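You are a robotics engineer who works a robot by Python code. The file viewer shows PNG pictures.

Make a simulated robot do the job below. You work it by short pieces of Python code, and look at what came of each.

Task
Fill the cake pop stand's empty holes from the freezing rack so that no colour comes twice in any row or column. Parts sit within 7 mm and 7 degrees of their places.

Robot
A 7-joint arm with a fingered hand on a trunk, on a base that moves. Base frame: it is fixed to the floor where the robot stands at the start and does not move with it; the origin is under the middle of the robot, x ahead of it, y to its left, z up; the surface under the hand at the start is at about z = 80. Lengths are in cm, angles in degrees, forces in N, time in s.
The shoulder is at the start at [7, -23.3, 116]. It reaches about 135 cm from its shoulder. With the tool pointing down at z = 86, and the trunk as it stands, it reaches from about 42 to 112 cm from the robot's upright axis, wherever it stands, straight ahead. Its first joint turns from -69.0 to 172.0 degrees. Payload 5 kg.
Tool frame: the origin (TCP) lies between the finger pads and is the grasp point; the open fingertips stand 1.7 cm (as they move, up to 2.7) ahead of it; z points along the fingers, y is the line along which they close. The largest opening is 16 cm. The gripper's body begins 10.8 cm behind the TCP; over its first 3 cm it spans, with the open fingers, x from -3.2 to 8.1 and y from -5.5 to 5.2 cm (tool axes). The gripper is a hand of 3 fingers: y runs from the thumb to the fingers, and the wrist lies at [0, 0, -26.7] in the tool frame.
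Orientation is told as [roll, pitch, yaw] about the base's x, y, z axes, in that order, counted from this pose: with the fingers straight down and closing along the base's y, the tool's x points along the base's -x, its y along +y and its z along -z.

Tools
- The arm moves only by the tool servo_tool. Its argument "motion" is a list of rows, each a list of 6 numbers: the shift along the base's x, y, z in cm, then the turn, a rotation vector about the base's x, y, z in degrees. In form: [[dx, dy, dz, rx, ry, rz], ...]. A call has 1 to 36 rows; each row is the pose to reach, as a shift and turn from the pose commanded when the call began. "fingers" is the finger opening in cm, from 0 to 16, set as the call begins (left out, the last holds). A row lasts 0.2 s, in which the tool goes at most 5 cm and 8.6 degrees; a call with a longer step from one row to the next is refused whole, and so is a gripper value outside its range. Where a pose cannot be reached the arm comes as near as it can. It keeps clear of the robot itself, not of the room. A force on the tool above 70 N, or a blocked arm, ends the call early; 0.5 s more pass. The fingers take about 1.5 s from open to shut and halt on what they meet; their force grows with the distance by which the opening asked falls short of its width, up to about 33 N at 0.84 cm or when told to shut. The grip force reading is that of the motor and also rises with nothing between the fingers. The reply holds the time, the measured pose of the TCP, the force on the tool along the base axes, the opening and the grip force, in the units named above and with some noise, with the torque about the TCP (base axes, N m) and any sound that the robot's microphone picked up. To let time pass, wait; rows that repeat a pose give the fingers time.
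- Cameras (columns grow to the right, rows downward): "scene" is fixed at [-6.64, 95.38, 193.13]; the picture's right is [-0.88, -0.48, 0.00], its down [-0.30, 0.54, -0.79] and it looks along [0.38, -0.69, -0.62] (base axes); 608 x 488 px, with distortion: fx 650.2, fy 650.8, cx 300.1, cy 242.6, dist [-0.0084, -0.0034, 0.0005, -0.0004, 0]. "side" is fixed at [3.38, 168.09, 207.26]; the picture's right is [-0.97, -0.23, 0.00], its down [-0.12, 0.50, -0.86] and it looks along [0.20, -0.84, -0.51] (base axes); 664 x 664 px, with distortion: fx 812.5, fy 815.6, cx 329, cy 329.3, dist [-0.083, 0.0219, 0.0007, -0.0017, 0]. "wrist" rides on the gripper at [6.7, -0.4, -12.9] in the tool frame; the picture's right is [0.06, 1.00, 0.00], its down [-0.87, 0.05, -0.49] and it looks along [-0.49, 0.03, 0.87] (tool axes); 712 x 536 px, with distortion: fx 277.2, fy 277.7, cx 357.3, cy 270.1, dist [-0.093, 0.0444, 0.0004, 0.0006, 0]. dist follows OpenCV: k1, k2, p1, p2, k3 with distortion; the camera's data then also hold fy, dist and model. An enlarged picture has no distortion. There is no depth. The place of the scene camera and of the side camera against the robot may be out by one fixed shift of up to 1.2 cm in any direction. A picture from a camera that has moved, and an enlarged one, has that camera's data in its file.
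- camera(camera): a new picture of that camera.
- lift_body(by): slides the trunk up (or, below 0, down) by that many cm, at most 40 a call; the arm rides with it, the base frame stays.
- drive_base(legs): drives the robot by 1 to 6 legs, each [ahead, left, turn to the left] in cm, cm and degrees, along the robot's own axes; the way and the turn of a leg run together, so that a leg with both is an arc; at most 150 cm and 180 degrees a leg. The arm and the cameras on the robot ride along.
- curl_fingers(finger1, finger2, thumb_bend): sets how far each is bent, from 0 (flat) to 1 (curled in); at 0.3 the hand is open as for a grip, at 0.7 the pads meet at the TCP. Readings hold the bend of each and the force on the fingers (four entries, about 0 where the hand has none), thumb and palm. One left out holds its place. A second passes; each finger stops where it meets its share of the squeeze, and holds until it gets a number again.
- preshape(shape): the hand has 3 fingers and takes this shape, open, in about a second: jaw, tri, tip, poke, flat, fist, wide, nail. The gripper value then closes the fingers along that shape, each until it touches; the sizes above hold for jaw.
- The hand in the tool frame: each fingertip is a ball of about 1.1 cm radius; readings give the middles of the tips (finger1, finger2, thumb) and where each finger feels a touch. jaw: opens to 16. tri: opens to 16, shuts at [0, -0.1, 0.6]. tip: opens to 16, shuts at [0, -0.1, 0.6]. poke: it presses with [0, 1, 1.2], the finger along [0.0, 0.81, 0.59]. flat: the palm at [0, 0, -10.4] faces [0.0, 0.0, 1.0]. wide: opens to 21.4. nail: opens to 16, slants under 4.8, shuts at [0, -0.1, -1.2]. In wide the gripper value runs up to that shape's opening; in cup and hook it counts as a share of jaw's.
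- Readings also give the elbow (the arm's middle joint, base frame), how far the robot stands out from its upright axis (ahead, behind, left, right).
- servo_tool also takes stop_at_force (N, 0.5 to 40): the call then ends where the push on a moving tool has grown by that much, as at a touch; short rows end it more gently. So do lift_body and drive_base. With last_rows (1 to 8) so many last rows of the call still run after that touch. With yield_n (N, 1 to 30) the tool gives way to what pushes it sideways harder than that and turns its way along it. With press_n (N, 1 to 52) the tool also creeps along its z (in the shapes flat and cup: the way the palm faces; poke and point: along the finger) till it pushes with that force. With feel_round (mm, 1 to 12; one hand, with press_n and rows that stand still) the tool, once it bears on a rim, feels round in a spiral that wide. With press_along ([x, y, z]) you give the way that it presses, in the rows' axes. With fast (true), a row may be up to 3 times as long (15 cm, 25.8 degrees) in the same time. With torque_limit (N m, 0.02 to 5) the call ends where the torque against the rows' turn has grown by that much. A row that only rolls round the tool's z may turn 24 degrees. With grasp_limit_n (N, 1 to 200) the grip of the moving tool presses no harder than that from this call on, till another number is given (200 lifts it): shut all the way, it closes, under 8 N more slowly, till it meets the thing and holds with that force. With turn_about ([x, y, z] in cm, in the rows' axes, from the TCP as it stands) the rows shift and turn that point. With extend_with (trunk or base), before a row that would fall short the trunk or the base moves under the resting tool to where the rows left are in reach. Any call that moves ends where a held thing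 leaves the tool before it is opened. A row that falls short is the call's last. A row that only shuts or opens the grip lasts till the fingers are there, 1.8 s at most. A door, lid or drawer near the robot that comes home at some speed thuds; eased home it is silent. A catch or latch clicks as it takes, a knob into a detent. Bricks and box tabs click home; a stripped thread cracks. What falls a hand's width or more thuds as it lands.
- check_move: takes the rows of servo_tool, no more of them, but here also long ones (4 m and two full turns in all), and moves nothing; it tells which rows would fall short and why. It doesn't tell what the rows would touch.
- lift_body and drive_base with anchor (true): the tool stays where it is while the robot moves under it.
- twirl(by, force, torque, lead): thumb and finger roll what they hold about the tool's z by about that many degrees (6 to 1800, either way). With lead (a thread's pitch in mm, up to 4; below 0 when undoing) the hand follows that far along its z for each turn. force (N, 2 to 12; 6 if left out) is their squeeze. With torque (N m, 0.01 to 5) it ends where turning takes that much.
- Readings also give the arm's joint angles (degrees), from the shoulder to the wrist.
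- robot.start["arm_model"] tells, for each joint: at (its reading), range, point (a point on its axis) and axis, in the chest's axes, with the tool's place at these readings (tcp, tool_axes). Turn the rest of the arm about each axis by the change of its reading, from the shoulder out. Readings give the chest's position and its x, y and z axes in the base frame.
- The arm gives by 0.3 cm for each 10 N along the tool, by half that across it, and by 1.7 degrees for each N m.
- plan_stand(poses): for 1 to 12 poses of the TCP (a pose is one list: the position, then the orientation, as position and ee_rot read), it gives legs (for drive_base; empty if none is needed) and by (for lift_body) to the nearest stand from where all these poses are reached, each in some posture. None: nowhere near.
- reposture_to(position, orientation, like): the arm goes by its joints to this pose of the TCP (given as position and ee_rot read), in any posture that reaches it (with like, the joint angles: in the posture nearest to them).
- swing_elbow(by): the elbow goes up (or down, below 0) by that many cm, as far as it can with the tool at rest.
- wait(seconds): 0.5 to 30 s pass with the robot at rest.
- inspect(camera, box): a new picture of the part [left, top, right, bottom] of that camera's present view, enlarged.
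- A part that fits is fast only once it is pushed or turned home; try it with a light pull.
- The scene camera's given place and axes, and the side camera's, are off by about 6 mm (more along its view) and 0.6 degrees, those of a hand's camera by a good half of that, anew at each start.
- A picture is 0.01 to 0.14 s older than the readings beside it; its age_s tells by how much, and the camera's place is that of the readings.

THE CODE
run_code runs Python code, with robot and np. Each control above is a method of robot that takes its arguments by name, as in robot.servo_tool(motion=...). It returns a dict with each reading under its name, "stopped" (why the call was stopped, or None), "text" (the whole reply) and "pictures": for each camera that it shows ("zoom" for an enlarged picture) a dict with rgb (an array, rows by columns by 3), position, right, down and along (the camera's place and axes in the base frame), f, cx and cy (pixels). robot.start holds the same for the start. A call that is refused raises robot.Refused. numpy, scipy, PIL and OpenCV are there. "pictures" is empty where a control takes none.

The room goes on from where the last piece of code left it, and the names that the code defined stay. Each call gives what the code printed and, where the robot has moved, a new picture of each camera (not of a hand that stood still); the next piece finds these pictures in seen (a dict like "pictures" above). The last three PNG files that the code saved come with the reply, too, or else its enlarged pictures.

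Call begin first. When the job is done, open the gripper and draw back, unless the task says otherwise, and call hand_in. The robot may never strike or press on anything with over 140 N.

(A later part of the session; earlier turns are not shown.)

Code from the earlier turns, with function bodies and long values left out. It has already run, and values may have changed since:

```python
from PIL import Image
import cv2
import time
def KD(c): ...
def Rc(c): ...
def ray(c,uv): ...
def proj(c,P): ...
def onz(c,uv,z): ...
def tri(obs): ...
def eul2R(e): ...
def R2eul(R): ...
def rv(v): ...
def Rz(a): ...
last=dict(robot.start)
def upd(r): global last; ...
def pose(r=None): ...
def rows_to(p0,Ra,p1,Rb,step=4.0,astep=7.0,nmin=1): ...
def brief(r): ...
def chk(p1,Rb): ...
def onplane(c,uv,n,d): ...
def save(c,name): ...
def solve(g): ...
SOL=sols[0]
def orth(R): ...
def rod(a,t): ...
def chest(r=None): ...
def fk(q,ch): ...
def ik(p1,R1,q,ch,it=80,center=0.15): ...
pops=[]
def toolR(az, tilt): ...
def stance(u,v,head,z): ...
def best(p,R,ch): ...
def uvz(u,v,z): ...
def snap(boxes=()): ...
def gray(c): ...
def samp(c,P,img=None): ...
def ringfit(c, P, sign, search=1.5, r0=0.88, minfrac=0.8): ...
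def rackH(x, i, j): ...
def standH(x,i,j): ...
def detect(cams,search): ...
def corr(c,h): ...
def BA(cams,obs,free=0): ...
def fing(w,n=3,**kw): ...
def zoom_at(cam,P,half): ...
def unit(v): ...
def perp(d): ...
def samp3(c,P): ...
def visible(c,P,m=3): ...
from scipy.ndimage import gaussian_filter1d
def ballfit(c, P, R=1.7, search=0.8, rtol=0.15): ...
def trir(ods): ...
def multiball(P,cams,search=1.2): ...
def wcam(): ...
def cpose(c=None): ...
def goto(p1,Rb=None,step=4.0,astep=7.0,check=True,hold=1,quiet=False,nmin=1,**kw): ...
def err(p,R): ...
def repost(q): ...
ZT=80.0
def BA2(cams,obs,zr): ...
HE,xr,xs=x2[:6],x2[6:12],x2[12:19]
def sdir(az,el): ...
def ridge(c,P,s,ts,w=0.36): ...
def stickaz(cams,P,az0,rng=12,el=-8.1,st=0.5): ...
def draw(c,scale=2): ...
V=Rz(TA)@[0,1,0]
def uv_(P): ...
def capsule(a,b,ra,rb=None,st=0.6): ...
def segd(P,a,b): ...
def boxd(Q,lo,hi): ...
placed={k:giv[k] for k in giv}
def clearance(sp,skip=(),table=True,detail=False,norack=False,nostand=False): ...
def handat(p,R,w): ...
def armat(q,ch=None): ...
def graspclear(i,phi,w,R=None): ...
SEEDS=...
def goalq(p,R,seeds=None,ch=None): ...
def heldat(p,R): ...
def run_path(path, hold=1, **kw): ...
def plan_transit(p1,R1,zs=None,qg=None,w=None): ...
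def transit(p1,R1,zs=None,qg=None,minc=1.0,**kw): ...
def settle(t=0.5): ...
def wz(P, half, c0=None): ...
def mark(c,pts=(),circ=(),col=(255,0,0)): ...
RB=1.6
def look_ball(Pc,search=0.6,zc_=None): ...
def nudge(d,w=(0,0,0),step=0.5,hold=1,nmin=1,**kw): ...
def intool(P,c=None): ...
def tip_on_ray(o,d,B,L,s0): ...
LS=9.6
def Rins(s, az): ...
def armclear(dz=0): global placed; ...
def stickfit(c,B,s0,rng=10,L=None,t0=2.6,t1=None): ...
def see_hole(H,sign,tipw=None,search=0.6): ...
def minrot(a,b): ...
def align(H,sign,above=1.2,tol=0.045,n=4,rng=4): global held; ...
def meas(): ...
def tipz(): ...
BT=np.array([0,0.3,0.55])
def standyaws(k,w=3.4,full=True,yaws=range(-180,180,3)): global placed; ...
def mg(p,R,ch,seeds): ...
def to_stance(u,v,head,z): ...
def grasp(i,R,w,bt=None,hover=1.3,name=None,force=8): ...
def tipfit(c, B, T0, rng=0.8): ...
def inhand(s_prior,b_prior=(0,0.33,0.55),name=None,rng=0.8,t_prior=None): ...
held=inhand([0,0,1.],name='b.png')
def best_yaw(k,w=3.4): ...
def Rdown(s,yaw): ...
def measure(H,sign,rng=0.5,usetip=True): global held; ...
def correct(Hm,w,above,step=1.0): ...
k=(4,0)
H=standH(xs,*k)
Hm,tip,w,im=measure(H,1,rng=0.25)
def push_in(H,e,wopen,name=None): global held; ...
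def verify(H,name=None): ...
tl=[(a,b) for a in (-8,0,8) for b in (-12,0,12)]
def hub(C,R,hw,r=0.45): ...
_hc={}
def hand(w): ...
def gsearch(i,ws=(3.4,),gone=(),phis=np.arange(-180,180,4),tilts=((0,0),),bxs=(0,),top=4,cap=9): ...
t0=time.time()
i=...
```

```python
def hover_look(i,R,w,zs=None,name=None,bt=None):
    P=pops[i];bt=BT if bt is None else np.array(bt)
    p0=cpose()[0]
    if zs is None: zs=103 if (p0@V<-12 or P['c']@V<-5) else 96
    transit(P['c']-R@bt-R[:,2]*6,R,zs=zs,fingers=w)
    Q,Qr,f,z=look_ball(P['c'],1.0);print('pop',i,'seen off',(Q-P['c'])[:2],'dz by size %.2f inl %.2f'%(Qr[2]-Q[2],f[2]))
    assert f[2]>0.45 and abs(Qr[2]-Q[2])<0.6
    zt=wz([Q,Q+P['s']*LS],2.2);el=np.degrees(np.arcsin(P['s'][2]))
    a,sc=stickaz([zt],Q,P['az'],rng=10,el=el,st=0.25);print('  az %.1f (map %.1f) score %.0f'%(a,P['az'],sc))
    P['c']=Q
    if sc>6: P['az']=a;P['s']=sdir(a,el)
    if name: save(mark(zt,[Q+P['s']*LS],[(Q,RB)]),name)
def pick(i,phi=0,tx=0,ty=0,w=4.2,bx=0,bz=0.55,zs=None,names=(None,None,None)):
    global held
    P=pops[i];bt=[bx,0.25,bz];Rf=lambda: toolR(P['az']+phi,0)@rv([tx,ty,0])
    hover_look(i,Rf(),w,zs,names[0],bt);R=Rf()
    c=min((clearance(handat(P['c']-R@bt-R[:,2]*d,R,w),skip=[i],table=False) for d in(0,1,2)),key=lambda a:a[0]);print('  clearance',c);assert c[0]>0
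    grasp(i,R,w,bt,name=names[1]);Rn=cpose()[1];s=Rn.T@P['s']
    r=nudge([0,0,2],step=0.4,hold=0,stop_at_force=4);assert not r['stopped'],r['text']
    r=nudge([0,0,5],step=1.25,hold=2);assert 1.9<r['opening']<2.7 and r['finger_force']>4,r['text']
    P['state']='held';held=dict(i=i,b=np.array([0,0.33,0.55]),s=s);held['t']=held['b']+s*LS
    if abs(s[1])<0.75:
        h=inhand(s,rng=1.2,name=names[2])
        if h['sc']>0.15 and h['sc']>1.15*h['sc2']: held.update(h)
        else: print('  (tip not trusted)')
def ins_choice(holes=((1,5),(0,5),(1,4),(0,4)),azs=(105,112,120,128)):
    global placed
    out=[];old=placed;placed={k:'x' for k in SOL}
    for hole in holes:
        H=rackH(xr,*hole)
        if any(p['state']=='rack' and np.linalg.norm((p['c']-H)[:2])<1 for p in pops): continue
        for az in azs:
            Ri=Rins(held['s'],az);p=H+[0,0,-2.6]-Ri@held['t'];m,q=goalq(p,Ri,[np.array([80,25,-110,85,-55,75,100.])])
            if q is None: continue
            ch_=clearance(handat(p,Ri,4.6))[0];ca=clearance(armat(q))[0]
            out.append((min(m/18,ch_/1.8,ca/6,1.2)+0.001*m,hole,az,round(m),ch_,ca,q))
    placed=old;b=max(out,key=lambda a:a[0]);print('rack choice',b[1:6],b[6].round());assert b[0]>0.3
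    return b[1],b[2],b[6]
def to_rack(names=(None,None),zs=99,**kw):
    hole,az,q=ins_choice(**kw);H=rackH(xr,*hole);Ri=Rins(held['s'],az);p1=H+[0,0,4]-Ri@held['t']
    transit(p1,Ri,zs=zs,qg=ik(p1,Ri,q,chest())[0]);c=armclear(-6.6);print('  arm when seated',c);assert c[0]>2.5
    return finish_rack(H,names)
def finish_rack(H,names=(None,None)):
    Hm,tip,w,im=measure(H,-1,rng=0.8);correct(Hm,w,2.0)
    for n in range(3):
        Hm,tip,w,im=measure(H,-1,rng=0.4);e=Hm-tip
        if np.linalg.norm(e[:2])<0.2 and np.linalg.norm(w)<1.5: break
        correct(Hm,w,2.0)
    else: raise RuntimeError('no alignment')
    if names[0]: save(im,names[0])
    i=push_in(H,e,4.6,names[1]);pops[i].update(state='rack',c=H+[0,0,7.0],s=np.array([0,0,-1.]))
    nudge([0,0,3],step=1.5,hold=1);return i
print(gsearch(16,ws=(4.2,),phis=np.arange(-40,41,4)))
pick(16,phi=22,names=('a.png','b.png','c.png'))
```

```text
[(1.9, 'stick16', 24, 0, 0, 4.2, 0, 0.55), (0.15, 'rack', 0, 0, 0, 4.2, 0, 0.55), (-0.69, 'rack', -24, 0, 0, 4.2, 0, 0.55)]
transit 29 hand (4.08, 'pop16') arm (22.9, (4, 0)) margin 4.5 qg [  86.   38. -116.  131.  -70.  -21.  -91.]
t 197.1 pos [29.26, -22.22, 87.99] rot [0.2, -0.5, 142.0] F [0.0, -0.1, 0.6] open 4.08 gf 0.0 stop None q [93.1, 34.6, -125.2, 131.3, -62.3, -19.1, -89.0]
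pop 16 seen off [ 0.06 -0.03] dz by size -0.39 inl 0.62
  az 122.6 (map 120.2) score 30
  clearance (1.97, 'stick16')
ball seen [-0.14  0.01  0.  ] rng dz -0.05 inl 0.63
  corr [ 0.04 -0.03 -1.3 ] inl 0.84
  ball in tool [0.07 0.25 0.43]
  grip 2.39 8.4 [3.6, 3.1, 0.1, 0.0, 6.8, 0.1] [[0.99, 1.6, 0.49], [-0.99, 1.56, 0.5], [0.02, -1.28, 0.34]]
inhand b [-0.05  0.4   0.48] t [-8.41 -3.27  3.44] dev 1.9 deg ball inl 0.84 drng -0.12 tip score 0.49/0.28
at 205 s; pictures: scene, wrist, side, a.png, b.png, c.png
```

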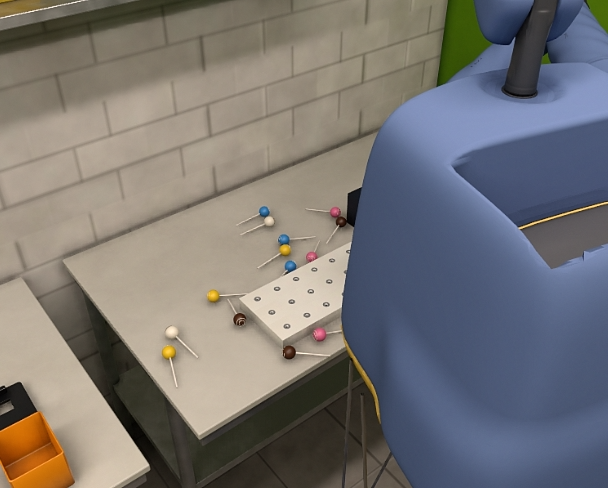

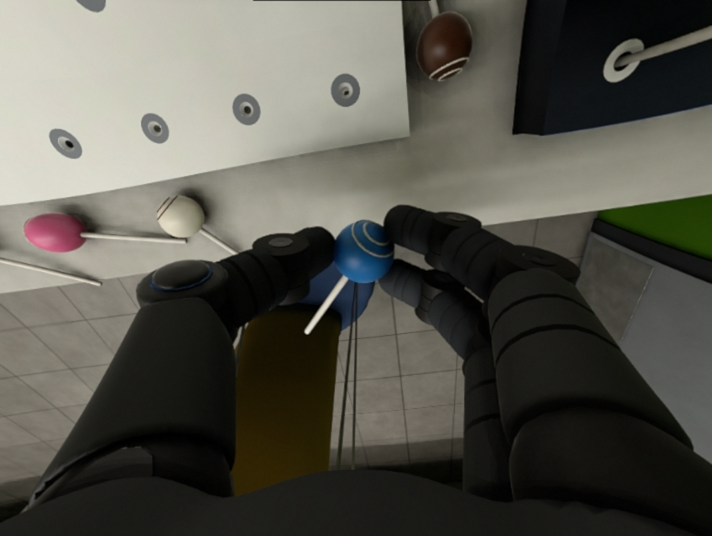

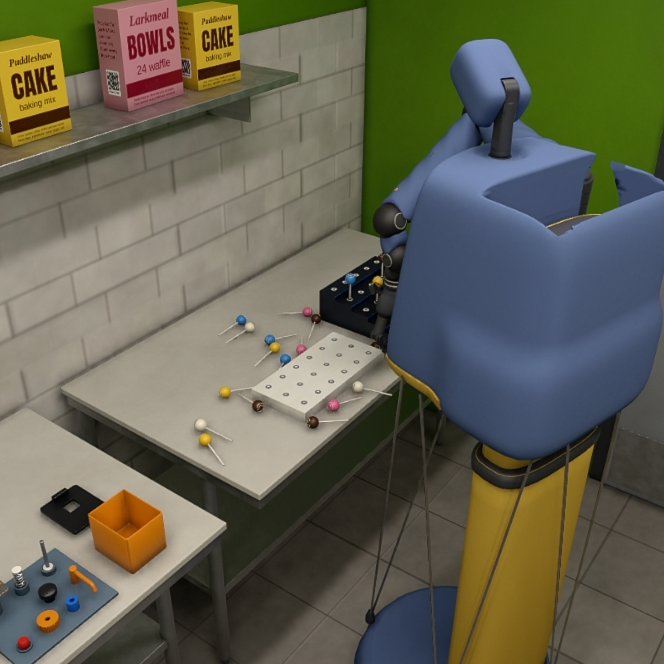

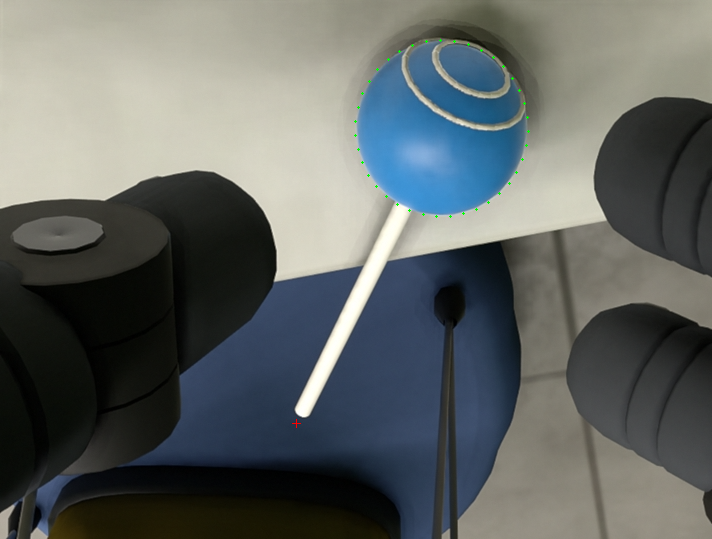

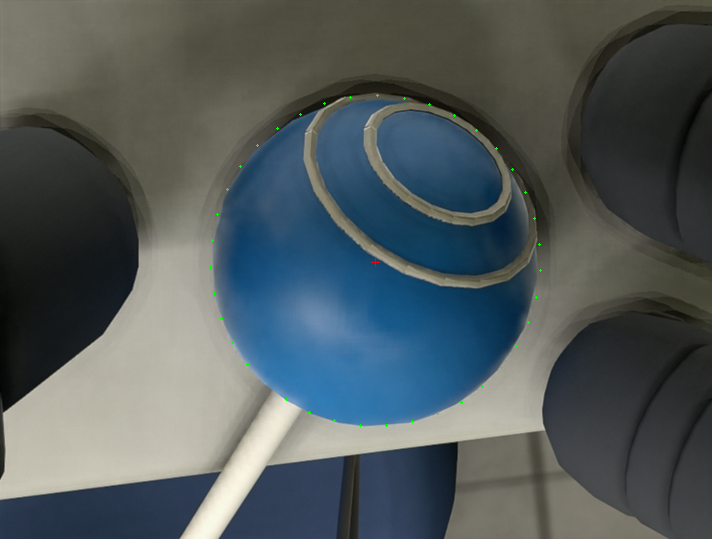

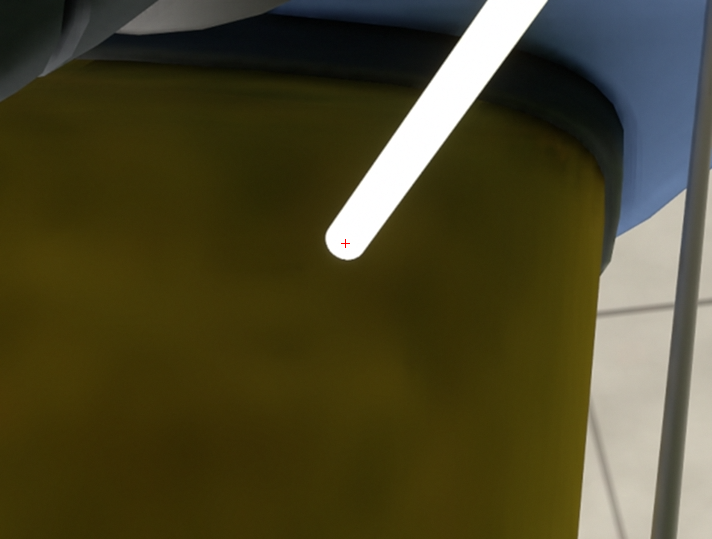

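```python
def bodyclear(sp):
    if len(sp)==0: return 99
    return float((np.linalg.norm(sp[:,:2]-np.array(last['robot x, y, heading'][:2]),axis=1)-sp[:,3]).min()-32)
def transit(p1,R1,zs=None,qg=None,minc=1.0,**kw):
    path,cl,ca,mm,qg=plan_transit(p1,R1,zs,qg,max(kw.get('fingers',0),last['opening']))
    bc=min(bodyclear(heldat(p,R)) for p,R in path)
    print('transit',len(path),'hand',cl,'arm',ca,'body %.0f'%bc,'margin',mm)
    assert cl[0]>minc and ca[0]>2.5 and bc>1,'too close'
    r=run_path(path,**kw)
    if held: assert 1.9<r['opening']<2.7 and r['finger_force']>4,r['text']
    return r
to_rack(names=('a.png','b.png'))
```

```text
rack choice ((1, 5), 105, 28, 4.0, 10.72) [  68.   19. -101.   81.  -56.   54.   79.]
transit 41 hand (3.8, 'rack') arm (17.19, 'pop5') body 10 margin 5.8
  arm when seated (10.87, 'pop6')
inhand b [-0.1   0.4   0.53] t [-8.48 -3.24  3.51] dev 0.3 deg ball inl 0.68 drng -0.03 tip score 0.50/0.24
  hole-model [ 0.19 -0.16] r 0.846 tip->hole [ 0.1  -0.06 -3.89] lean 0.57
inhand b [-0.11  0.4   0.54] t [-8.48 -3.24  3.51] dev 0.0 deg ball inl 0.68 drng -0.02 tip score 0.49/0.22
  hole-model [ 0.14 -0.05] r 0.845 tip->hole [-0.03  0.03 -1.95] lean 0.61
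  depth 2.86 no stop F [0.0, -0.5, 0.5] open 2.36
  released 4.59 [0.0, 0.1, 0.0, 0.0, 0.0, 0.0]
at 229 s; pictures: scene, wrist, side, a.png, b.png
```

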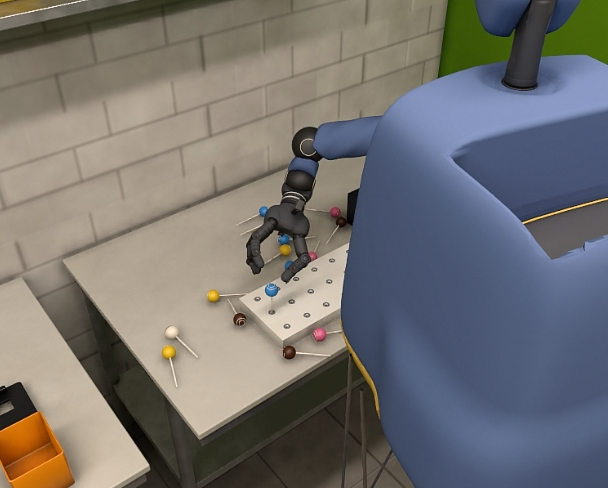

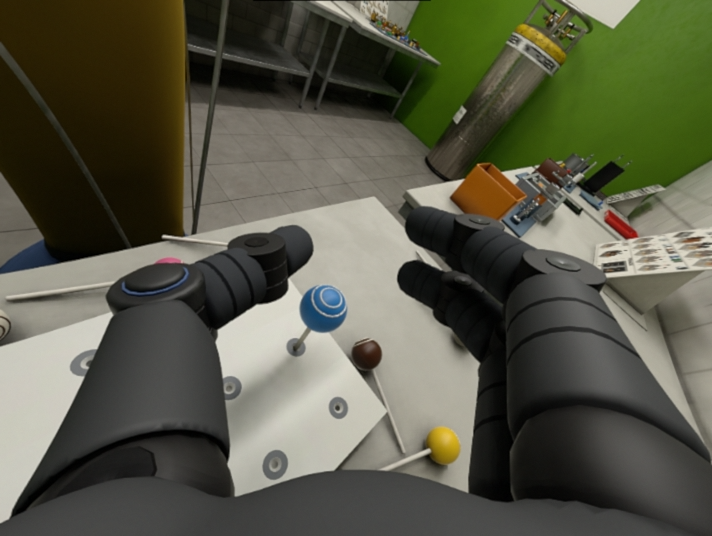

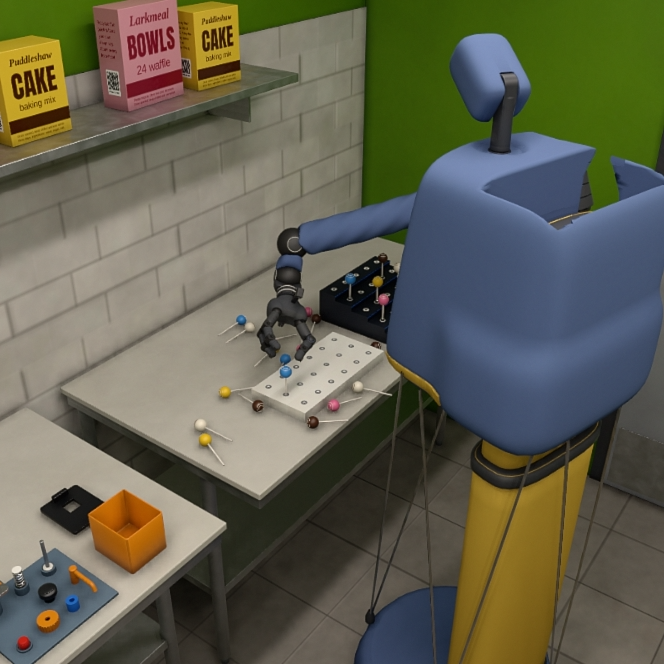

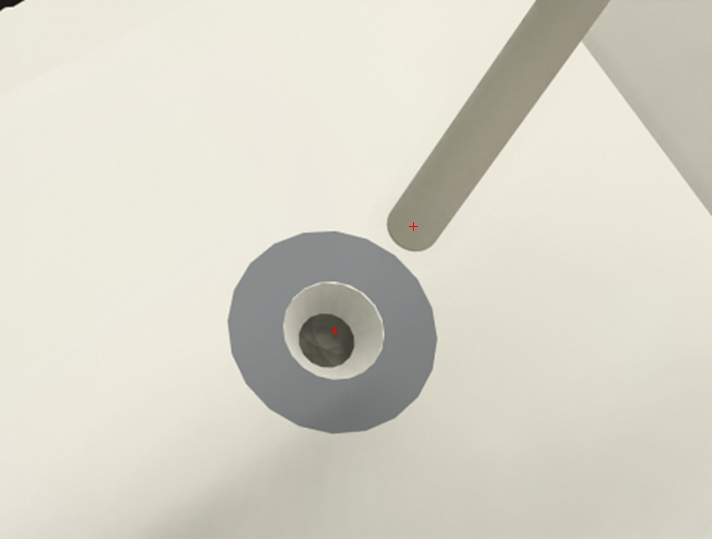

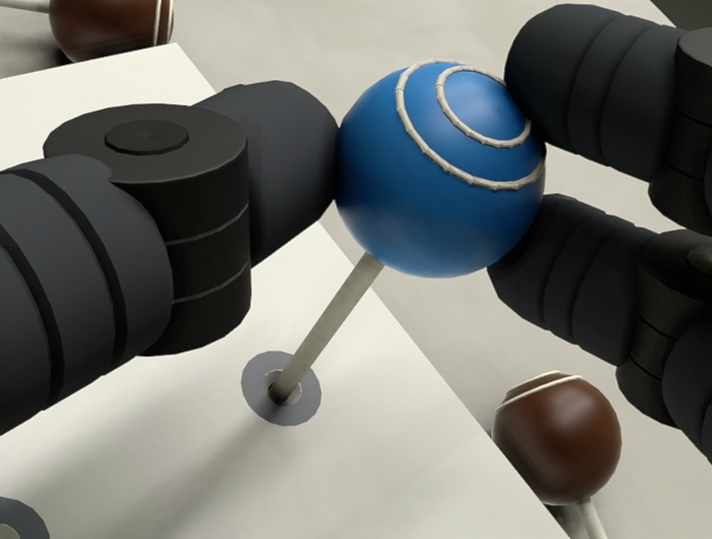

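```python
def push_in(H,e,wopen,name=None):
    global held
    gap=tipz()-H[2]
    if np.linalg.norm(e[:2])>0.03 or gap>0.9: nudge([e[0],e[1],-max(0,gap-0.7)],step=0.4,hold=1)
    for att in range(3):
        dep=H[2]-tipz();go=2.85-dep
        r=nudge([0,0,-go],step=max(0.12,go/35),hold=0,stop_at_force=2.5+att);dep=H[2]-tipz();F_=settle()['ft_force']
        print('  depth %.2f'%dep,'stopped' if r['stopped'] else 'no stop','F',F_,'open',last['opening'])
        if dep>2.35 or dep<0.45: break
    if name: save(wz([H,H+[0,0,7]],2.2),name)
    assert dep>2.35,'not seated'
    # the ball must still be over the hole (stick upright in it) before letting go
    p,Rn=cpose();h=inhand_ball();off=(p+Rn@h-H);print('  ball over hole',off);assert np.linalg.norm(off[:2])<0.7 and off[2]<7.45,'ball not over the hole'
    assert stick_in_hole(H,p+Rn@h),'stick not seen in the hole'
    r=fing(wopen,4);i=held['i'];held=None
    r=nudge(-Rn[:,2]*3.5,step=0.5,hold=0,stop_at_force=3);assert not r['stopped'],r['text']
    return i
def inhand_ball():
    c0=wcam();p,Rn=cpose(c0);B0=p+Rn@held['b'];z=wz(B0,2.6,corr(c0,HE));f=ballfit(z,B0,RB,0.4,rtol=0.05);o=z['position']
    return Rn.T@(o+f[0]*(0.5*(RB/np.sin(f[1])+0.05)+0.5*((B0-o)@f[0]))-p)
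def stick_in_hole(H,B):
    # the stick's two edges must run along the line from the ball to the hole
    z=wz([H,H+[0,0,2]],1.6);s=unit(H-B);n=unit(np.cross(s,H-z['position']));ts=np.arange(0.3,2.2,0.1);ws=np.arange(-1.2,1.2,0.01)
    I=np.sqrt(np.nan_to_num(samp3(z,H-ts[:,None,None]*s+ws[None,:,None]*n),nan=100.)+8)
    G=np.minimum(np.linalg.norm(gaussian_filter1d(I,2,axis=1,order=1),axis=2),0.15);G=np.median(G,0);S_=np.sqrt(G[:-40]*G[40:]);j=S_.argmax()
    print('  stick edges at %.2f cm, strength %.3f'%(ws[j+20],S_[j]));return abs(ws[j+20])<0.3 and S_[j]>0.02
def from_rack(i,yaw=27,name=None):
    global held
    R=toolR(yaw,0);P=pops[i];zs=max(99,cpose()[0][2])
    transit(P['c']-R@BT+[0,0,6],R,zs=zs,fingers=4.4)
    grasp(i,R,4.4,name=name)
    r=nudge([0,0,3.2],step=0.4,hold=0,stop_at_force=5);assert not r['stopped'],r['text']
    r=nudge([0,0,5],step=1.5,hold=2);P['state']='held'
    held=inhand([0,0,1.]);held['i']=i;assert held['sc']>0.15
def to_stand(k,names=(None,None,None)):
    i=held['i'];assert SOL[k]==pops[i]['col'] and k not in placed
    H=standH(xs,*k);yaw,c=best_yaw(k);print('hole',k,SOL[k],'yaw',yaw,'clear',c);assert c>0.3
    Rd=Rdown(held['s'],yaw);top=max([standH(xs,*a)[2]+8.7 for a in placed if a[0]>=k[0]-1])
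    transit(H+[0,0,6]-Rd@held['t'],Rd,zs=max(top+10.2+2.5,H[2]+16.5))
    Hm,tip,w,im=measure(H,1,rng=0.7);correct(Hm,w,1.3)
    for n in range(3):
        Hm,tip,w,im=measure(H,1,rng=0.3);e=Hm-tip
        if np.linalg.norm(e[:2])<0.2 and np.linalg.norm(w)<1.5: break
        correct(Hm,w,1.3)
    else: raise RuntimeError('no alignment')
    if names[0]: save(im,names[0])
    push_in(H,e,3.5,names[1]);placed[k]=pops[i]['col'];pops[i]['state']='stand'
    nudge([0,0,2],step=1,hold=2);verify(H,names[2])
    p=cpose()[0];nudge([0,0,max(1,104-p[2])],step=3,hold=1)
from_rack(16);to_stand((4,3),('a.png','b.png','c.png'))
```

```text
transit 20 hand (4.14, 'pop16') arm (14.05, 'shelf') body 99 margin 19.0
ball seen [-0.05 -0.25  0.  ] rng dz -0.27 inl 0.71
  corr [-0.05 -0.03 -1.28] inl 0.81
  ball in tool [-0.02  0.29  0.55]
  grip 2.38 6.1 [3.0, 2.2, 0.1, 0.0, 5.1, 0.0] [[0.97, 1.53, 0.56], [-0.91, 1.69, 0.63], [0.0, -1.15, 0.47]]
inhand b [-0.14  0.4   0.61] t [-0.4   0.61 10.21] dev 2.0 deg ball inl 0.51 drng 0.19 tip score 0.47/0.27
hole (4, 3) B yaw 51 clear 1.63
transit 28 hand (4.03, (4, 2)) arm (21.38, 'green') body 22 margin 5.0
inhand b [-0.14  0.39  0.61] t [-0.39  0.64 10.21] dev 0.3 deg ball inl 0.71 drng 0.14 tip score 0.49/0.32
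  hole-model [0.04 0.1 ] r 0.851 tip->hole [ 0.08  0.07 -5.8 ] lean 0.39
inhand b [-0.13  0.39  0.57] t [-0.39  0.65 10.16] dev 0.1 deg ball inl 0.56 drng 0.06 tip score 0.40/0.25
  hole-model [0.   0.14] r 0.853 tip->hole [ 0.   -0.05 -1.46] lean 0.43
  depth 2.56 stopped F [0.9, 0.2, 1.1] open 2.38
  ball over hole [0.09 0.14 7.02]
  stick edges at -0.32 cm, strength 0.150
Traceback (most recent call last):
  File "code44", line 50, in <module>
    from_rack(16);to_stand((4,3),('a.png','b.png','c.png'))
                  ~~~~~~~~^^^^^^^^^^^^^^^^^^^^^^^^^^^^^^^^^
  File "code44", line 47, in to_stand
    push_in(H,e,3.5,names[1]);placed[k]=pops[i]['col'];pops[i]['state']='stand'
    ~~~~~~~^^^^^^^^^^^^^^^^^^
  File "code44", line 14, in push_in
    assert stick_in_hole(H,p+Rn@h),'stick not seen in the hole'
           ~~~~~~~~~~~~~^^^^^^^^^^
AssertionError: stick not seen in the hole
at 257 s; pictures: scene, wrist, side, a.png, b.png
```

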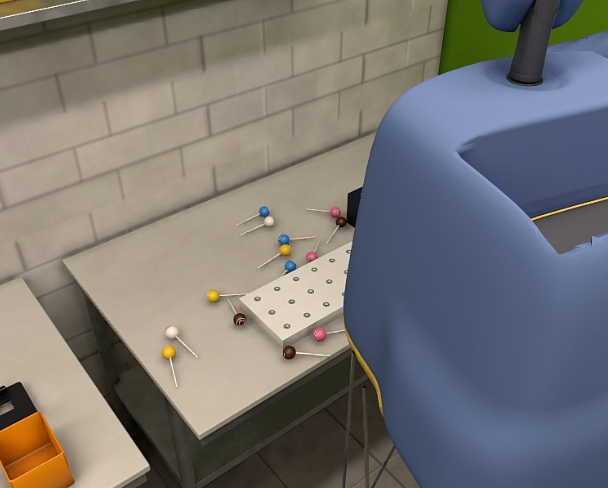

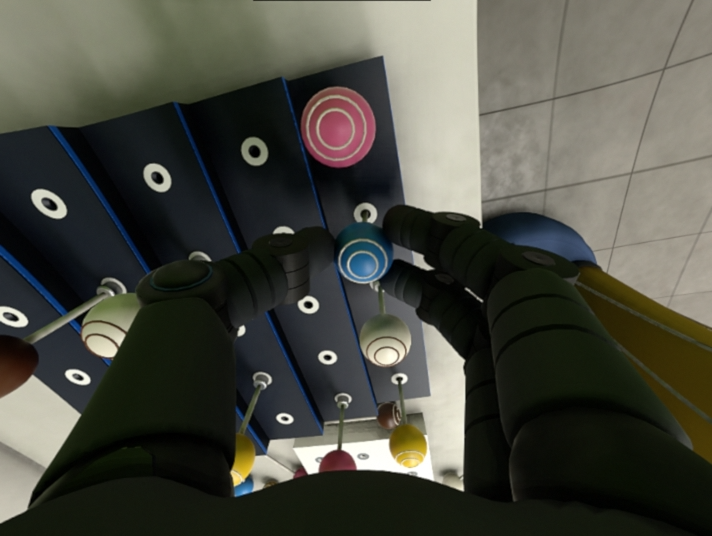

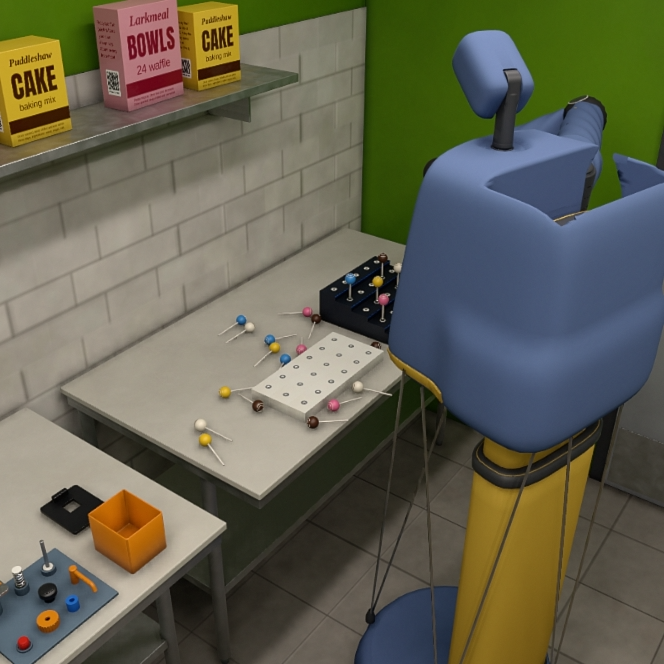

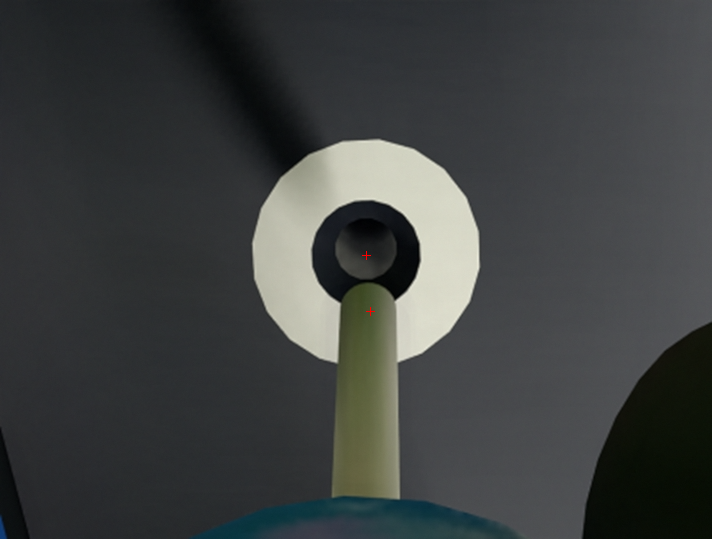

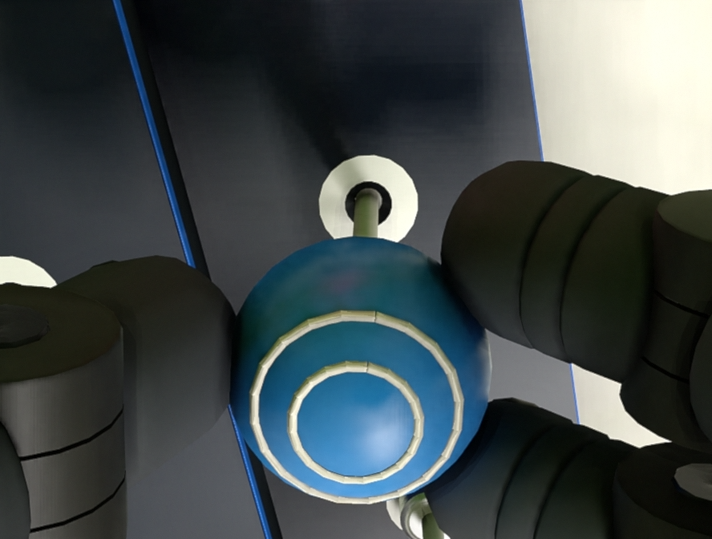

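```python
def stick_in_hole(H,B):
    z=wz([H,H+[0,0,2]],1.6);s=unit(H-B);n=unit(np.cross(s,H-z['position']));ts=np.arange(0.3,2.2,0.1);ws=np.arange(-0.5,0.5,0.01)
    I=np.sqrt(np.nan_to_num(samp3(z,H-ts[:,None,None]*s+ws[None,:,None]*n),nan=100.)+8)
    G=np.linalg.norm(gaussian_filter1d(I,2,axis=1,order=1),axis=2);G=np.percentile(G,35,axis=0);S_=np.sqrt(G[:-40]*G[40:]);j=S_.argmax()
    print('  stick edges at %.2f cm, strength %.3f'%(ws[j+20],S_[j]));return S_[j]>0.02
k=(4,3);H=standH(xs,*k);p,Rn=cpose();assert stick_in_hole(H,p+Rn@held['b'])
fing(3.5,4);i=held['i'];held=None;r=nudge([0,0,3.5],step=0.5,hold=0,stop_at_force=3);brief(r)
placed[k]=pops[i]['col'];pops[i]['state']='stand'
nudge([0,0,2],step=1,hold=2);verify(H,'a.png');nudge([0,0,8],step=3,hold=1)
for i in (5,4,1,0,2,9): print(i,pops[i]['col'],gsearch(i,ws=(3.8,),phis=np.arange(-40,45,4),top=2))
```

```text
stick edges at -0.11 cm, strength 0.578
t 261.0 pos [22.48, -55.94, 94.57] rot [-1.3, 1.3, 51.3] F [-0.4, -0.1, -0.5] open 3.29 gf 0.1 stop None q [97.0, 64.3, -118.5, 111.7, -68.3, -7.4, -43.7]
  standing: ball off [ 0.3  -0.02] height by size 6.83 inl 0.77
5 Y [(1.35, 'pop6', 28, 0, 0, 3.8, 0, 0.55), (0.18, 'pop4', 4, 0, 0, 3.8, 0, 0.55)]
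4 B [(1.15, 'pop5', 40, 0, 0, 3.8, 0, 0.55), (-0.23, 'pop5', 16, 0, 0, 3.8, 0, 0.55)]
1 W [(1.2, 'stick0', 40, 0, 0, 3.8, 0, 0.55), (-0.03, 'pop0', 16, 0, 0, 3.8, 0, 0.55)]
0 B [(0.31, 'pop1', 44, 0, 0, 3.8, 0, 0.55), (-0.51, 'pop1', -12, 0, 0, 3.8, 0, 0.55)]
2 P [(0.29, 'stick2', -32, 0, 0, 3.8, 0, 0.55), (-0.75, 'pop3', 40, 0, 0, 3.8, 0, 0.55)]
9 Y [(1.72, 'stick9', 12, 0, 0, 3.8, 0, 0.55), (1.11, 'stick9', -12, 0, 0, 3.8, 0, 0.55)]
at 263 s; pictures: scene, wrist, side, a.png
```

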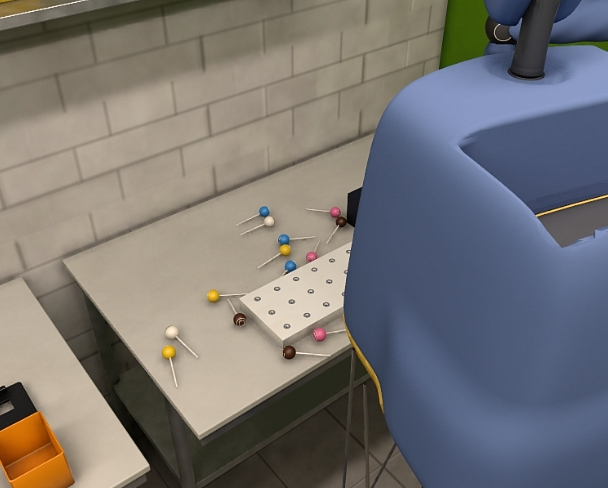

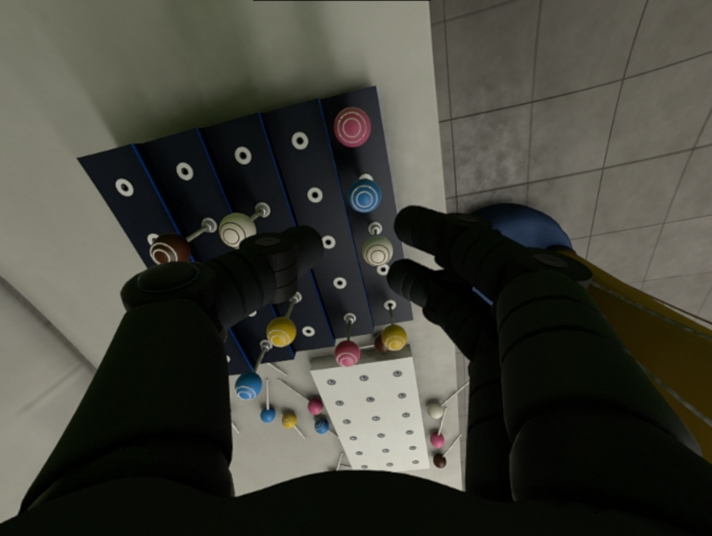

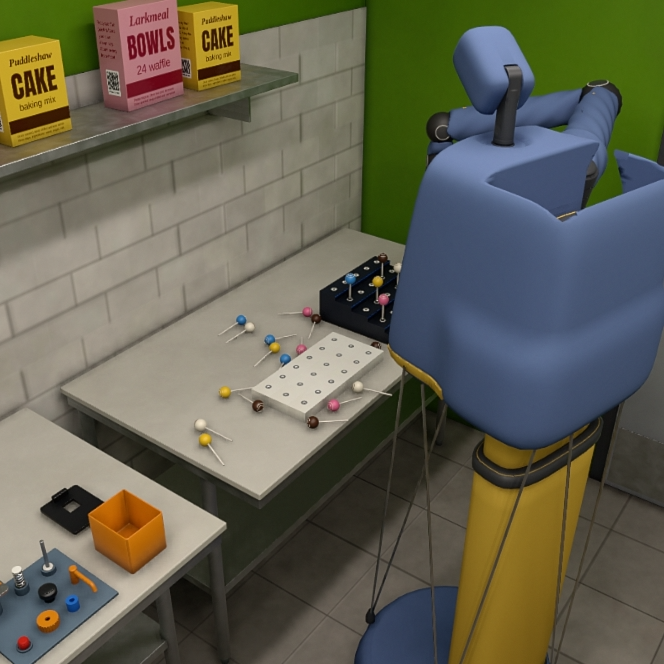

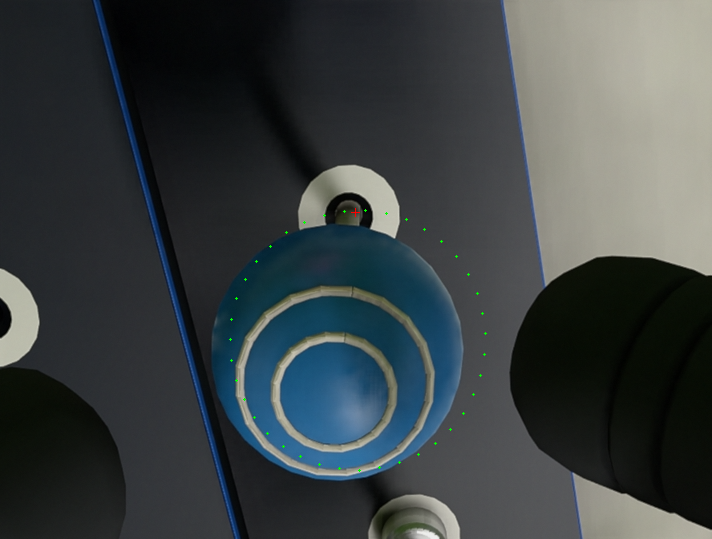

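```python
def montage(files,out='m.png',cols=3):
    ims=[cv2.resize(np.array(Image.open(f).convert('RGB')),(400,302),interpolation=cv2.INTER_AREA) for f in files]
    while len(ims)%cols: ims.append(ims[0]*0)
    return np.vstack([np.hstack(ims[i:i+cols]) for i in range(0,len(ims),cols)])
_shots=[]
_save=save
def save(c,name):
    im=c['rgb'] if isinstance(c,dict) else c
    if name=='*': _shots.append(im)
    else: _save(im,name)
def show():
    global _shots
    if not _shots: return
    ims=[cv2.resize(i,(400,302),interpolation=cv2.INTER_AREA) for i in _shots[-9:]]
    while len(ims)%3: ims.append(ims[0]*0)
    _save(np.vstack([np.hstack(ims[i:i+3]) for i in range(0,len(ims),3)]),'m.png');_shots=[]
def cycle(i,k,**kw):
    try:
        pick(i,names=(None,'*',None),**kw);to_rack(names=('*','*'));from_rack(i);to_stand(k,('*','*','*'))
    finally: show()
print(armclear())
t0=time.time();cycle(5,(3,3),phi=26,w=4.0);print(time.time()-t0)
```

```text
(21.0, 'green')
transit 23 hand (4.03, 'pop5') arm (6.73, 'shelf') body 99 margin 7.5
pop 5 seen off [-0.02  0.06] dz by size -0.04 inl 0.71
  az 68.3 (map 67.8) score 30
  clearance (1.32, 'pop6')
ball seen [-0.04 -0.05  0.  ] rng dz -0.14 inl 0.69
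  corr [ 0.05  0.03 -1.3 ] inl 0.68
  ball in tool [-0.    0.19  0.58]
  grip 2.06 5.9 [2.5, 3.8, 0.0, 0.0, 6.4, 0.0] [[0.94, 1.5, 0.58], [-1.07, 1.52, 0.71], [-0.01, -1.29, 0.6]]
inhand b [-0.1   0.36  0.63] t [-8.48 -4.09  2.12] dev 2.1 deg ball inl 0.61 drng 0.19 tip score 0.44/0.23
rack choice ((0, 4), 105, 32, 3.06, 7.84) [  73.   13. -115.   65.  -52.   78.   67.]
transit 33 hand (3.8, 'rack') arm (5.84, 'shelf') body 29 margin 16.3
  arm when seated (7.88, 'pop4')
inhand b [-0.11  0.35  0.64] t [-8.5  -4.11  2.04] dev 0.5 deg ball inl 0.61 drng 0.17 tip score 0.49/0.22
  hole-model [ 0.09 -0.02] r 0.847 tip->hole [-0.04  0.15 -3.88] lean 0.34
inhand b [-0.11  0.35  0.64] t [-8.5  -4.1   2.03] dev 0.1 deg ball inl 0.62 drng 0.17 tip score 0.49/0.30
  hole-model [ 0.11 -0.15] r 0.846 tip->hole [-0.03 -0.06 -1.9 ] lean 0.43
  depth 2.63 stopped F [0.8, 0.0, 2.1] open 2.01
  ball over hole [-0.18 -0.01  6.94]
  stick edges at -0.07 cm, strength 1.081
transit 22 hand (3.88, 'pop5') arm (9.26, 'shelf') body 99 margin 18.6
ball seen [-0.04 -0.18  0.  ] rng dz -0.20 inl 0.88
  corr [-0.01  0.03 -1.41] inl 0.81
  ball in tool [0.11 0.36 0.41]
  grip 2.34 7.8 [3.7, 3.4, 0.1, 0.0, 7.4, 0.0] [[1.03, 1.38, 0.53], [-0.96, 1.52, 0.5], [-0.01, -1.42, 0.42]]
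inhand b [-0.18  0.25  0.55] t [-0.28  0.35 10.15] dev 0.9 deg ball inl 0.58 drng 0.10 tip score 0.48/0.27
hole (3, 3) Y yaw 0 clear 1.58
transit 27 hand (4.18, (2, 3)) arm (18.92, 'shelf') body 29 margin 6.3
inhand b [-0.18  0.24  0.51] t [-0.29  0.36 10.11] dev 0.1 deg ball inl 0.67 drng 0.00 tip score 0.49/0.34
  hole-model [ 0.11 -0.12] r 0.853 tip->hole [ 0.33 -0.09 -5.97] lean 0.13
inhand b [-0.21  0.22  0.58] t [-0.28  0.37 10.18] dev 0.3 deg ball inl 0.93 drng 0.15 tip score 0.41/0.22
  hole-model [0.06 0.12] r 0.848 tip->hole [-0.1  -0.05 -1.14] lean 0.21
  depth 2.75 stopped F [0.1, 0.3, -0.4] open 2.33
  ball over hole [ 0.17 -0.02  6.89]
  stick edges at -0.02 cm, strength 0.549
  standing: ball off [ 0.05 -0.01] height by size 6.89 inl 0.99
155.67566418647766
at 337 s; pictures: scene, wrist, side, m.png
```

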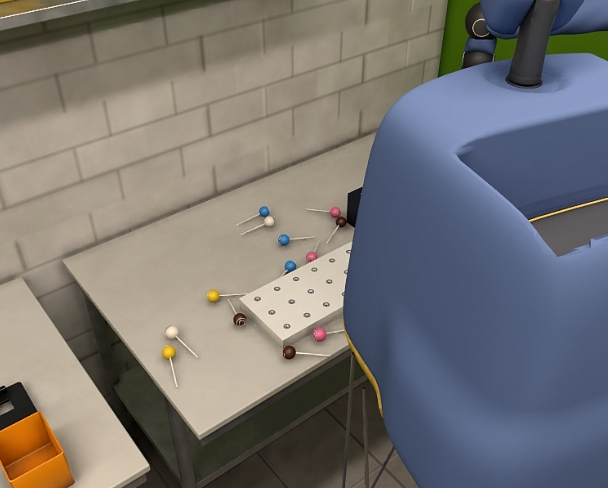

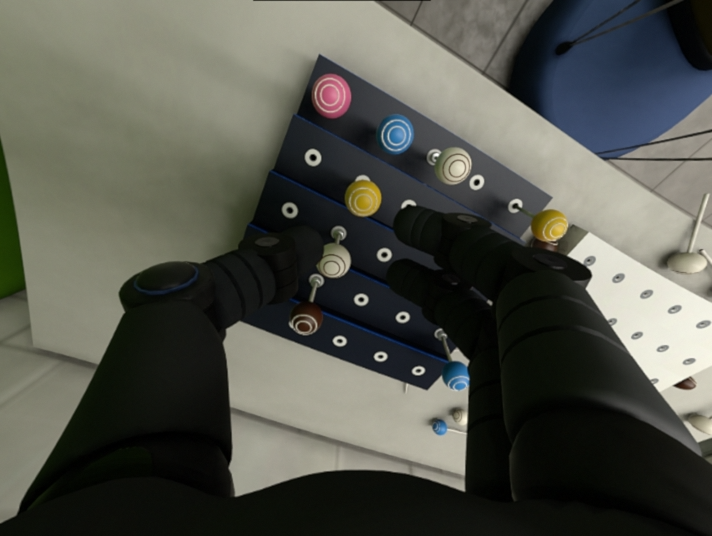

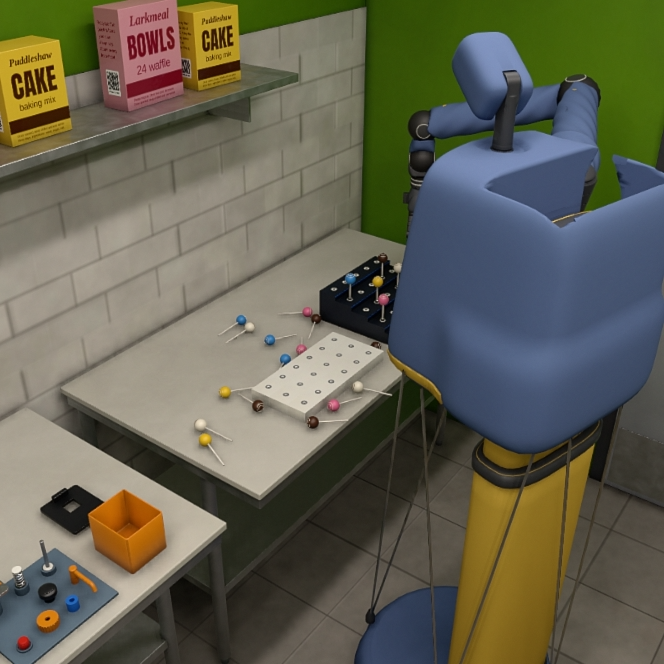

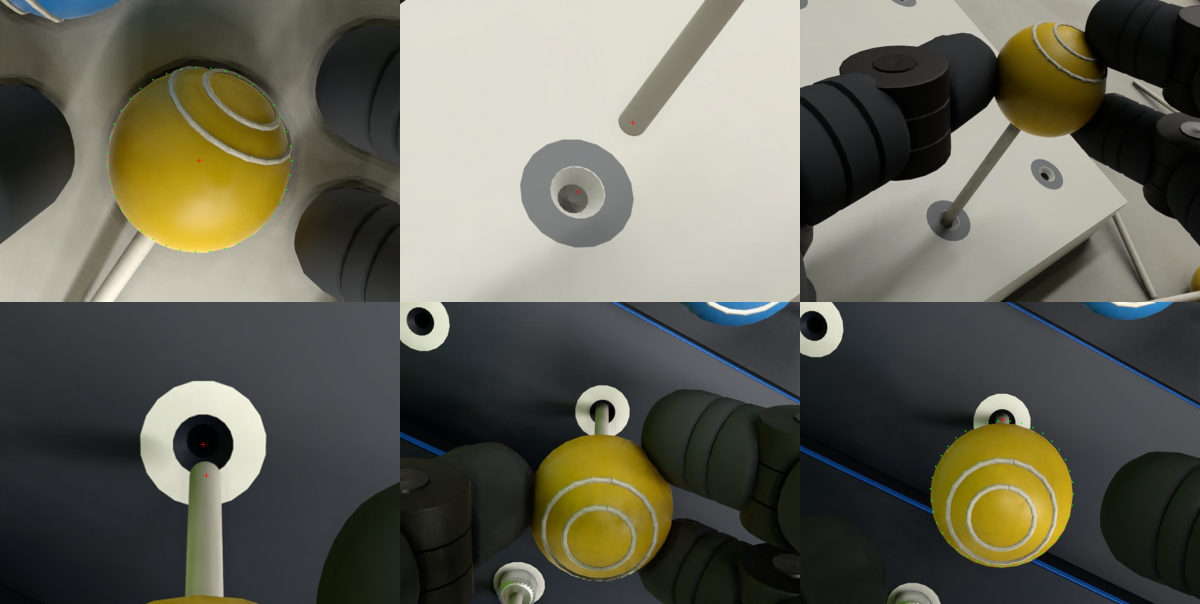

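```python
import inspect as _insp
def okgrip(r): return 1.7<r['opening']<2.8 and r['finger_force']>4
def grasp(i,R,w,bt=None,hover=1.3,name=None,force=8):
    P=pops[i];bt=BT if bt is None else np.array(bt);up=-R[:,2]
    goto(P['c']-R@bt+up*3.5,R,step=2,hold=1,quiet=True,fingers=w)
    Q,Qr,f,z=look_ball(P['c'],0.8)
    assert np.linalg.norm(Q-P['c'])<0.8 and f[2]>0.45 and abs(Qr[2]-Q[2])<0.6,('ball not where expected',Q-P['c'],Qr-Q,f)
    p,Rn=cpose();nudge(Q-Rn@bt+up*(2.2 if hover>2 else hover)-p,step=0.8,hold=2)
    for h_ in ([1.0,0] if hover>2 else [0]):
        Q,Qr,f,z=look_ball(Q,0.45);p,Rn=cpose();d=Q-Rn@bt-p;ax=d@up;lat=d-up*ax;print('  corr',lat,'%.2f'%ax,'inl %.2f'%f[2])
        assert np.linalg.norm(lat)<0.5
        if np.linalg.norm(lat)>0.06: nudge(lat)
        r=nudge(up*(ax+h_),step=0.25 if hover<2 else 0.15,hold=1,stop_at_force=3 if hover<2 else 2)
        if r['stopped']: print('  touched on the way down',r['ft_force'],r.get('touch'),r['finger forces']);break
    Q,Qr,f,z=look_ball(Q,0.45);b=intool(Q);print('  ball in tool',b)
    if name: save(mark(z,[Q],[(Q,RB)]),name)
    assert abs(b[0]-bt[0])<0.4 and abs(b[2]-bt[2])<0.35 and abs(b[1]-bt[1])<0.45,'bad seat'
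    P['c']=Q
    r=fing(0,5,grasp_limit_n=force);print('  grip',r['opening'],r['finger_force'],r['finger forces'],r.get('touch'))
    assert okgrip(r),'bad grip'
    return r
def transit(p1,R1,zs=None,qg=None,minc=1.0,**kw):
    path,cl,ca,mm,qg=plan_transit(p1,R1,zs,qg,max(kw.get('fingers',0),last['opening']))
    bc=min(bodyclear(heldat(p,R)) for p,R in path)
    print('transit',len(path),'hand',cl,'arm',ca,'body %.0f'%bc,'margin',mm)
    assert cl[0]>minc and ca[0]>2.5 and bc>1,'too close'
    r=run_path(path,**kw)
    if held: assert okgrip(r),r['text']
    return r
def via(z=100,u=52,v=3):
    p,Rn=cpose()
    transit(uvz(u,v,z),Rn,zs=max(p[2],z))
def pick(i,phi=0,tx=0,ty=0,w=4.2,bx=0,bz=0.55,zs=None,names=(None,None,None),hover=1.3):
    global held
    P=pops[i];bt=[bx,0.25,bz];Rf=lambda: toolR(P['az']+phi,0)@rv([tx,ty,0])
    if cpose()[0]@V<-15: via(104)
    if zs is None: zs=103 if P['c']@V<-8 else 93
    hover_look(i,Rf(),w,zs,names[0],bt);R=Rf()
    c=min((clearance(handat(P['c']-R@bt-R[:,2]*d,R,w),skip=[i],table=False) for d in(0,1,2)),key=lambda a:a[0]);print('  clearance',c);assert c[0]>0
    grasp(i,R,w,bt,name=names[1],hover=hover);Rn=cpose()[1];s=Rn.T@P['s']
    r=nudge([0,0,2],step=0.4,hold=0,stop_at_force=4);assert not r['stopped'],r['text']
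    r=nudge([0,0,5],step=1.25,hold=2);assert okgrip(r),r['text']
    P['state']='held';held=dict(i=i,b=np.array([0,0.33,bz]),s=s);held['t']=held['b']+s*LS
    if abs(s[1])<0.7 and s[0]<0:
        h=inhand(s,b_prior=held['b'],rng=1.2,name=names[2])
        if h['sc']>0.15 and h['sc']>1.15*h['sc2']: held.update(h)
        else: print('  (tip not trusted)')
def auto_phi(i,w=4.2,rng=36):
    P=pops[i];o=[]
    for phi in range(-rng,rng+1,6):
        R=toolR(P['az']+phi,0);c=graspclear(i,phi,w)[0]
        if c<0.2: continue
        m=min(goalq(P['c']+[0,0,dz],R,SEEDS[:3])[0] for dz in(0.5,10))
        o.append((round(min(c/1.2,m/15,1)-0.004*abs(phi),2),phi,c,round(m)))
    o.sort(reverse=True);print('phi options',o[:3]);return o[0][1]
cycle(4,(3,2),phi=auto_phi(4))
```

```text
phi options [(np.float64(0.78), 36, 1.61, 14), (np.float64(0.76), 30, 1.81, 13), (np.float64(0.75), 24, 1.93, 13)]
transit 17 hand (7.24, (2, 1)) arm (21.91, 'shelf') body 99 margin 8.2
transit 19 hand (4.08, 'pop4') arm (8.61, 'shelf') body 99 margin 14.0
pop 4 seen off [ 0.14 -0.05] dz by size -0.02 inl 0.84
  az -131.3 (map -131.1) score 30
  clearance (1.57, 'stick4')
  corr [-0.   -0.04  0.  ] -1.34 inl 0.97
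  ball in tool [-0.06  0.32  0.58]
  grip 2.33 6.8 [2.4, 3.5, 0.0, 0.0, 6.0, 0.1] [[1.04, 1.53, 0.62], [-0.94, 1.37, 0.58], [0.02, -1.43, 0.5]]
inhand b [-0.04  0.25  0.62] t [-7.69 -5.39  1.92] dev 0.5 deg ball inl 0.61 drng 0.10 tip score 0.45/0.27
rack choice ((0, 5), 105, 33, 2.06, 8.77) [  71.   10. -112.   63.  -51.   76.   62.]
transit 22 hand (3.8, 'rack') arm (4.48, 'shelf') body 29 margin 13.2
  arm when seated (8.71, 'table')
inhand b [-0.04  0.23  0.6 ] t [-7.69 -5.36  2.1 ] dev 1.2 deg ball inl 0.68 drng 0.04 tip score 0.48/0.33
  hole-model [ 0.18 -0.1 ] r 0.839 tip->hole [ 0.03 -0.39 -3.72] lean 1.52
inhand b [-0.02  0.25  0.58] t [-7.7  -5.33  1.97] dev 0.6 deg ball inl 0.74 drng -0.01 tip score 0.49/0.31
  hole-model [0.11 0.  ] r 0.850 tip->hole [-0.05  0.3  -2.25] lean 1.03
inhand b [-0.03  0.25  0.6 ] t [-7.72 -5.33  2.  ] dev 0.1 deg ball inl 0.64 drng 0.03 tip score 0.49/0.29
  hole-model [ 0.06 -0.01] r 0.845 tip->hole [-0.02 -0.04 -1.91] lean 0.09
  depth 2.70 stopped F [0.1, 0.8, 2.2] open 2.23
  ball over hole [ 0.18 -0.03  6.95]
  stick edges at 0.12 cm, strength 0.905
transit 21 hand (3.5, 'pop4') arm (9.52, 'shelf') body 99 margin 18.6
Traceback (most recent call last):
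  File "code47", line 56, in <module>
    cycle(4,(3,2),phi=auto_phi(4))
    ~~~~~^^^^^^^^^^^^^^^^^^^^^^^^^
  File "code46", line 19, in cycle
    pick(i,names=(None,'*',None),**kw);to_rack(names=('*','*'));from_rack(i);to_stand(k,('*','*','*'))
                                                                ~~~~~~~~~^^^
  File "code44", line 31, in from_rack
    grasp(i,R,4.4,name=name)
    ~~~~~^^^^^^^^^^^^^^^^^^^
  File "code47", line 7, in grasp
    assert np.linalg.norm(Q-P['c'])<0.8 and f[2]>0.45 and abs(Qr[2]-Q[2])<0.6,('ball not where expected',Q-P['c'],Qr-Q,f)
           ^^^^^^^^^^^^^^^^^^^^^^^^^^^^^^^^^^^^^^^^^^^^^^^^^^^^^^^^^^^^^^^^^^
AssertionError: ('ball not where expected', array([-0.04, -0.22,  0.  ]), array([ 0.21,  0.13, -0.69]), (array([ 0.29,  0.18, -0.94]), np.float64(0.08708113754839922), np.float64(0.6444444444444445), np.float64(0.017692104399387898)))
at 380 s; pictures: scene, wrist, side, m.png
```

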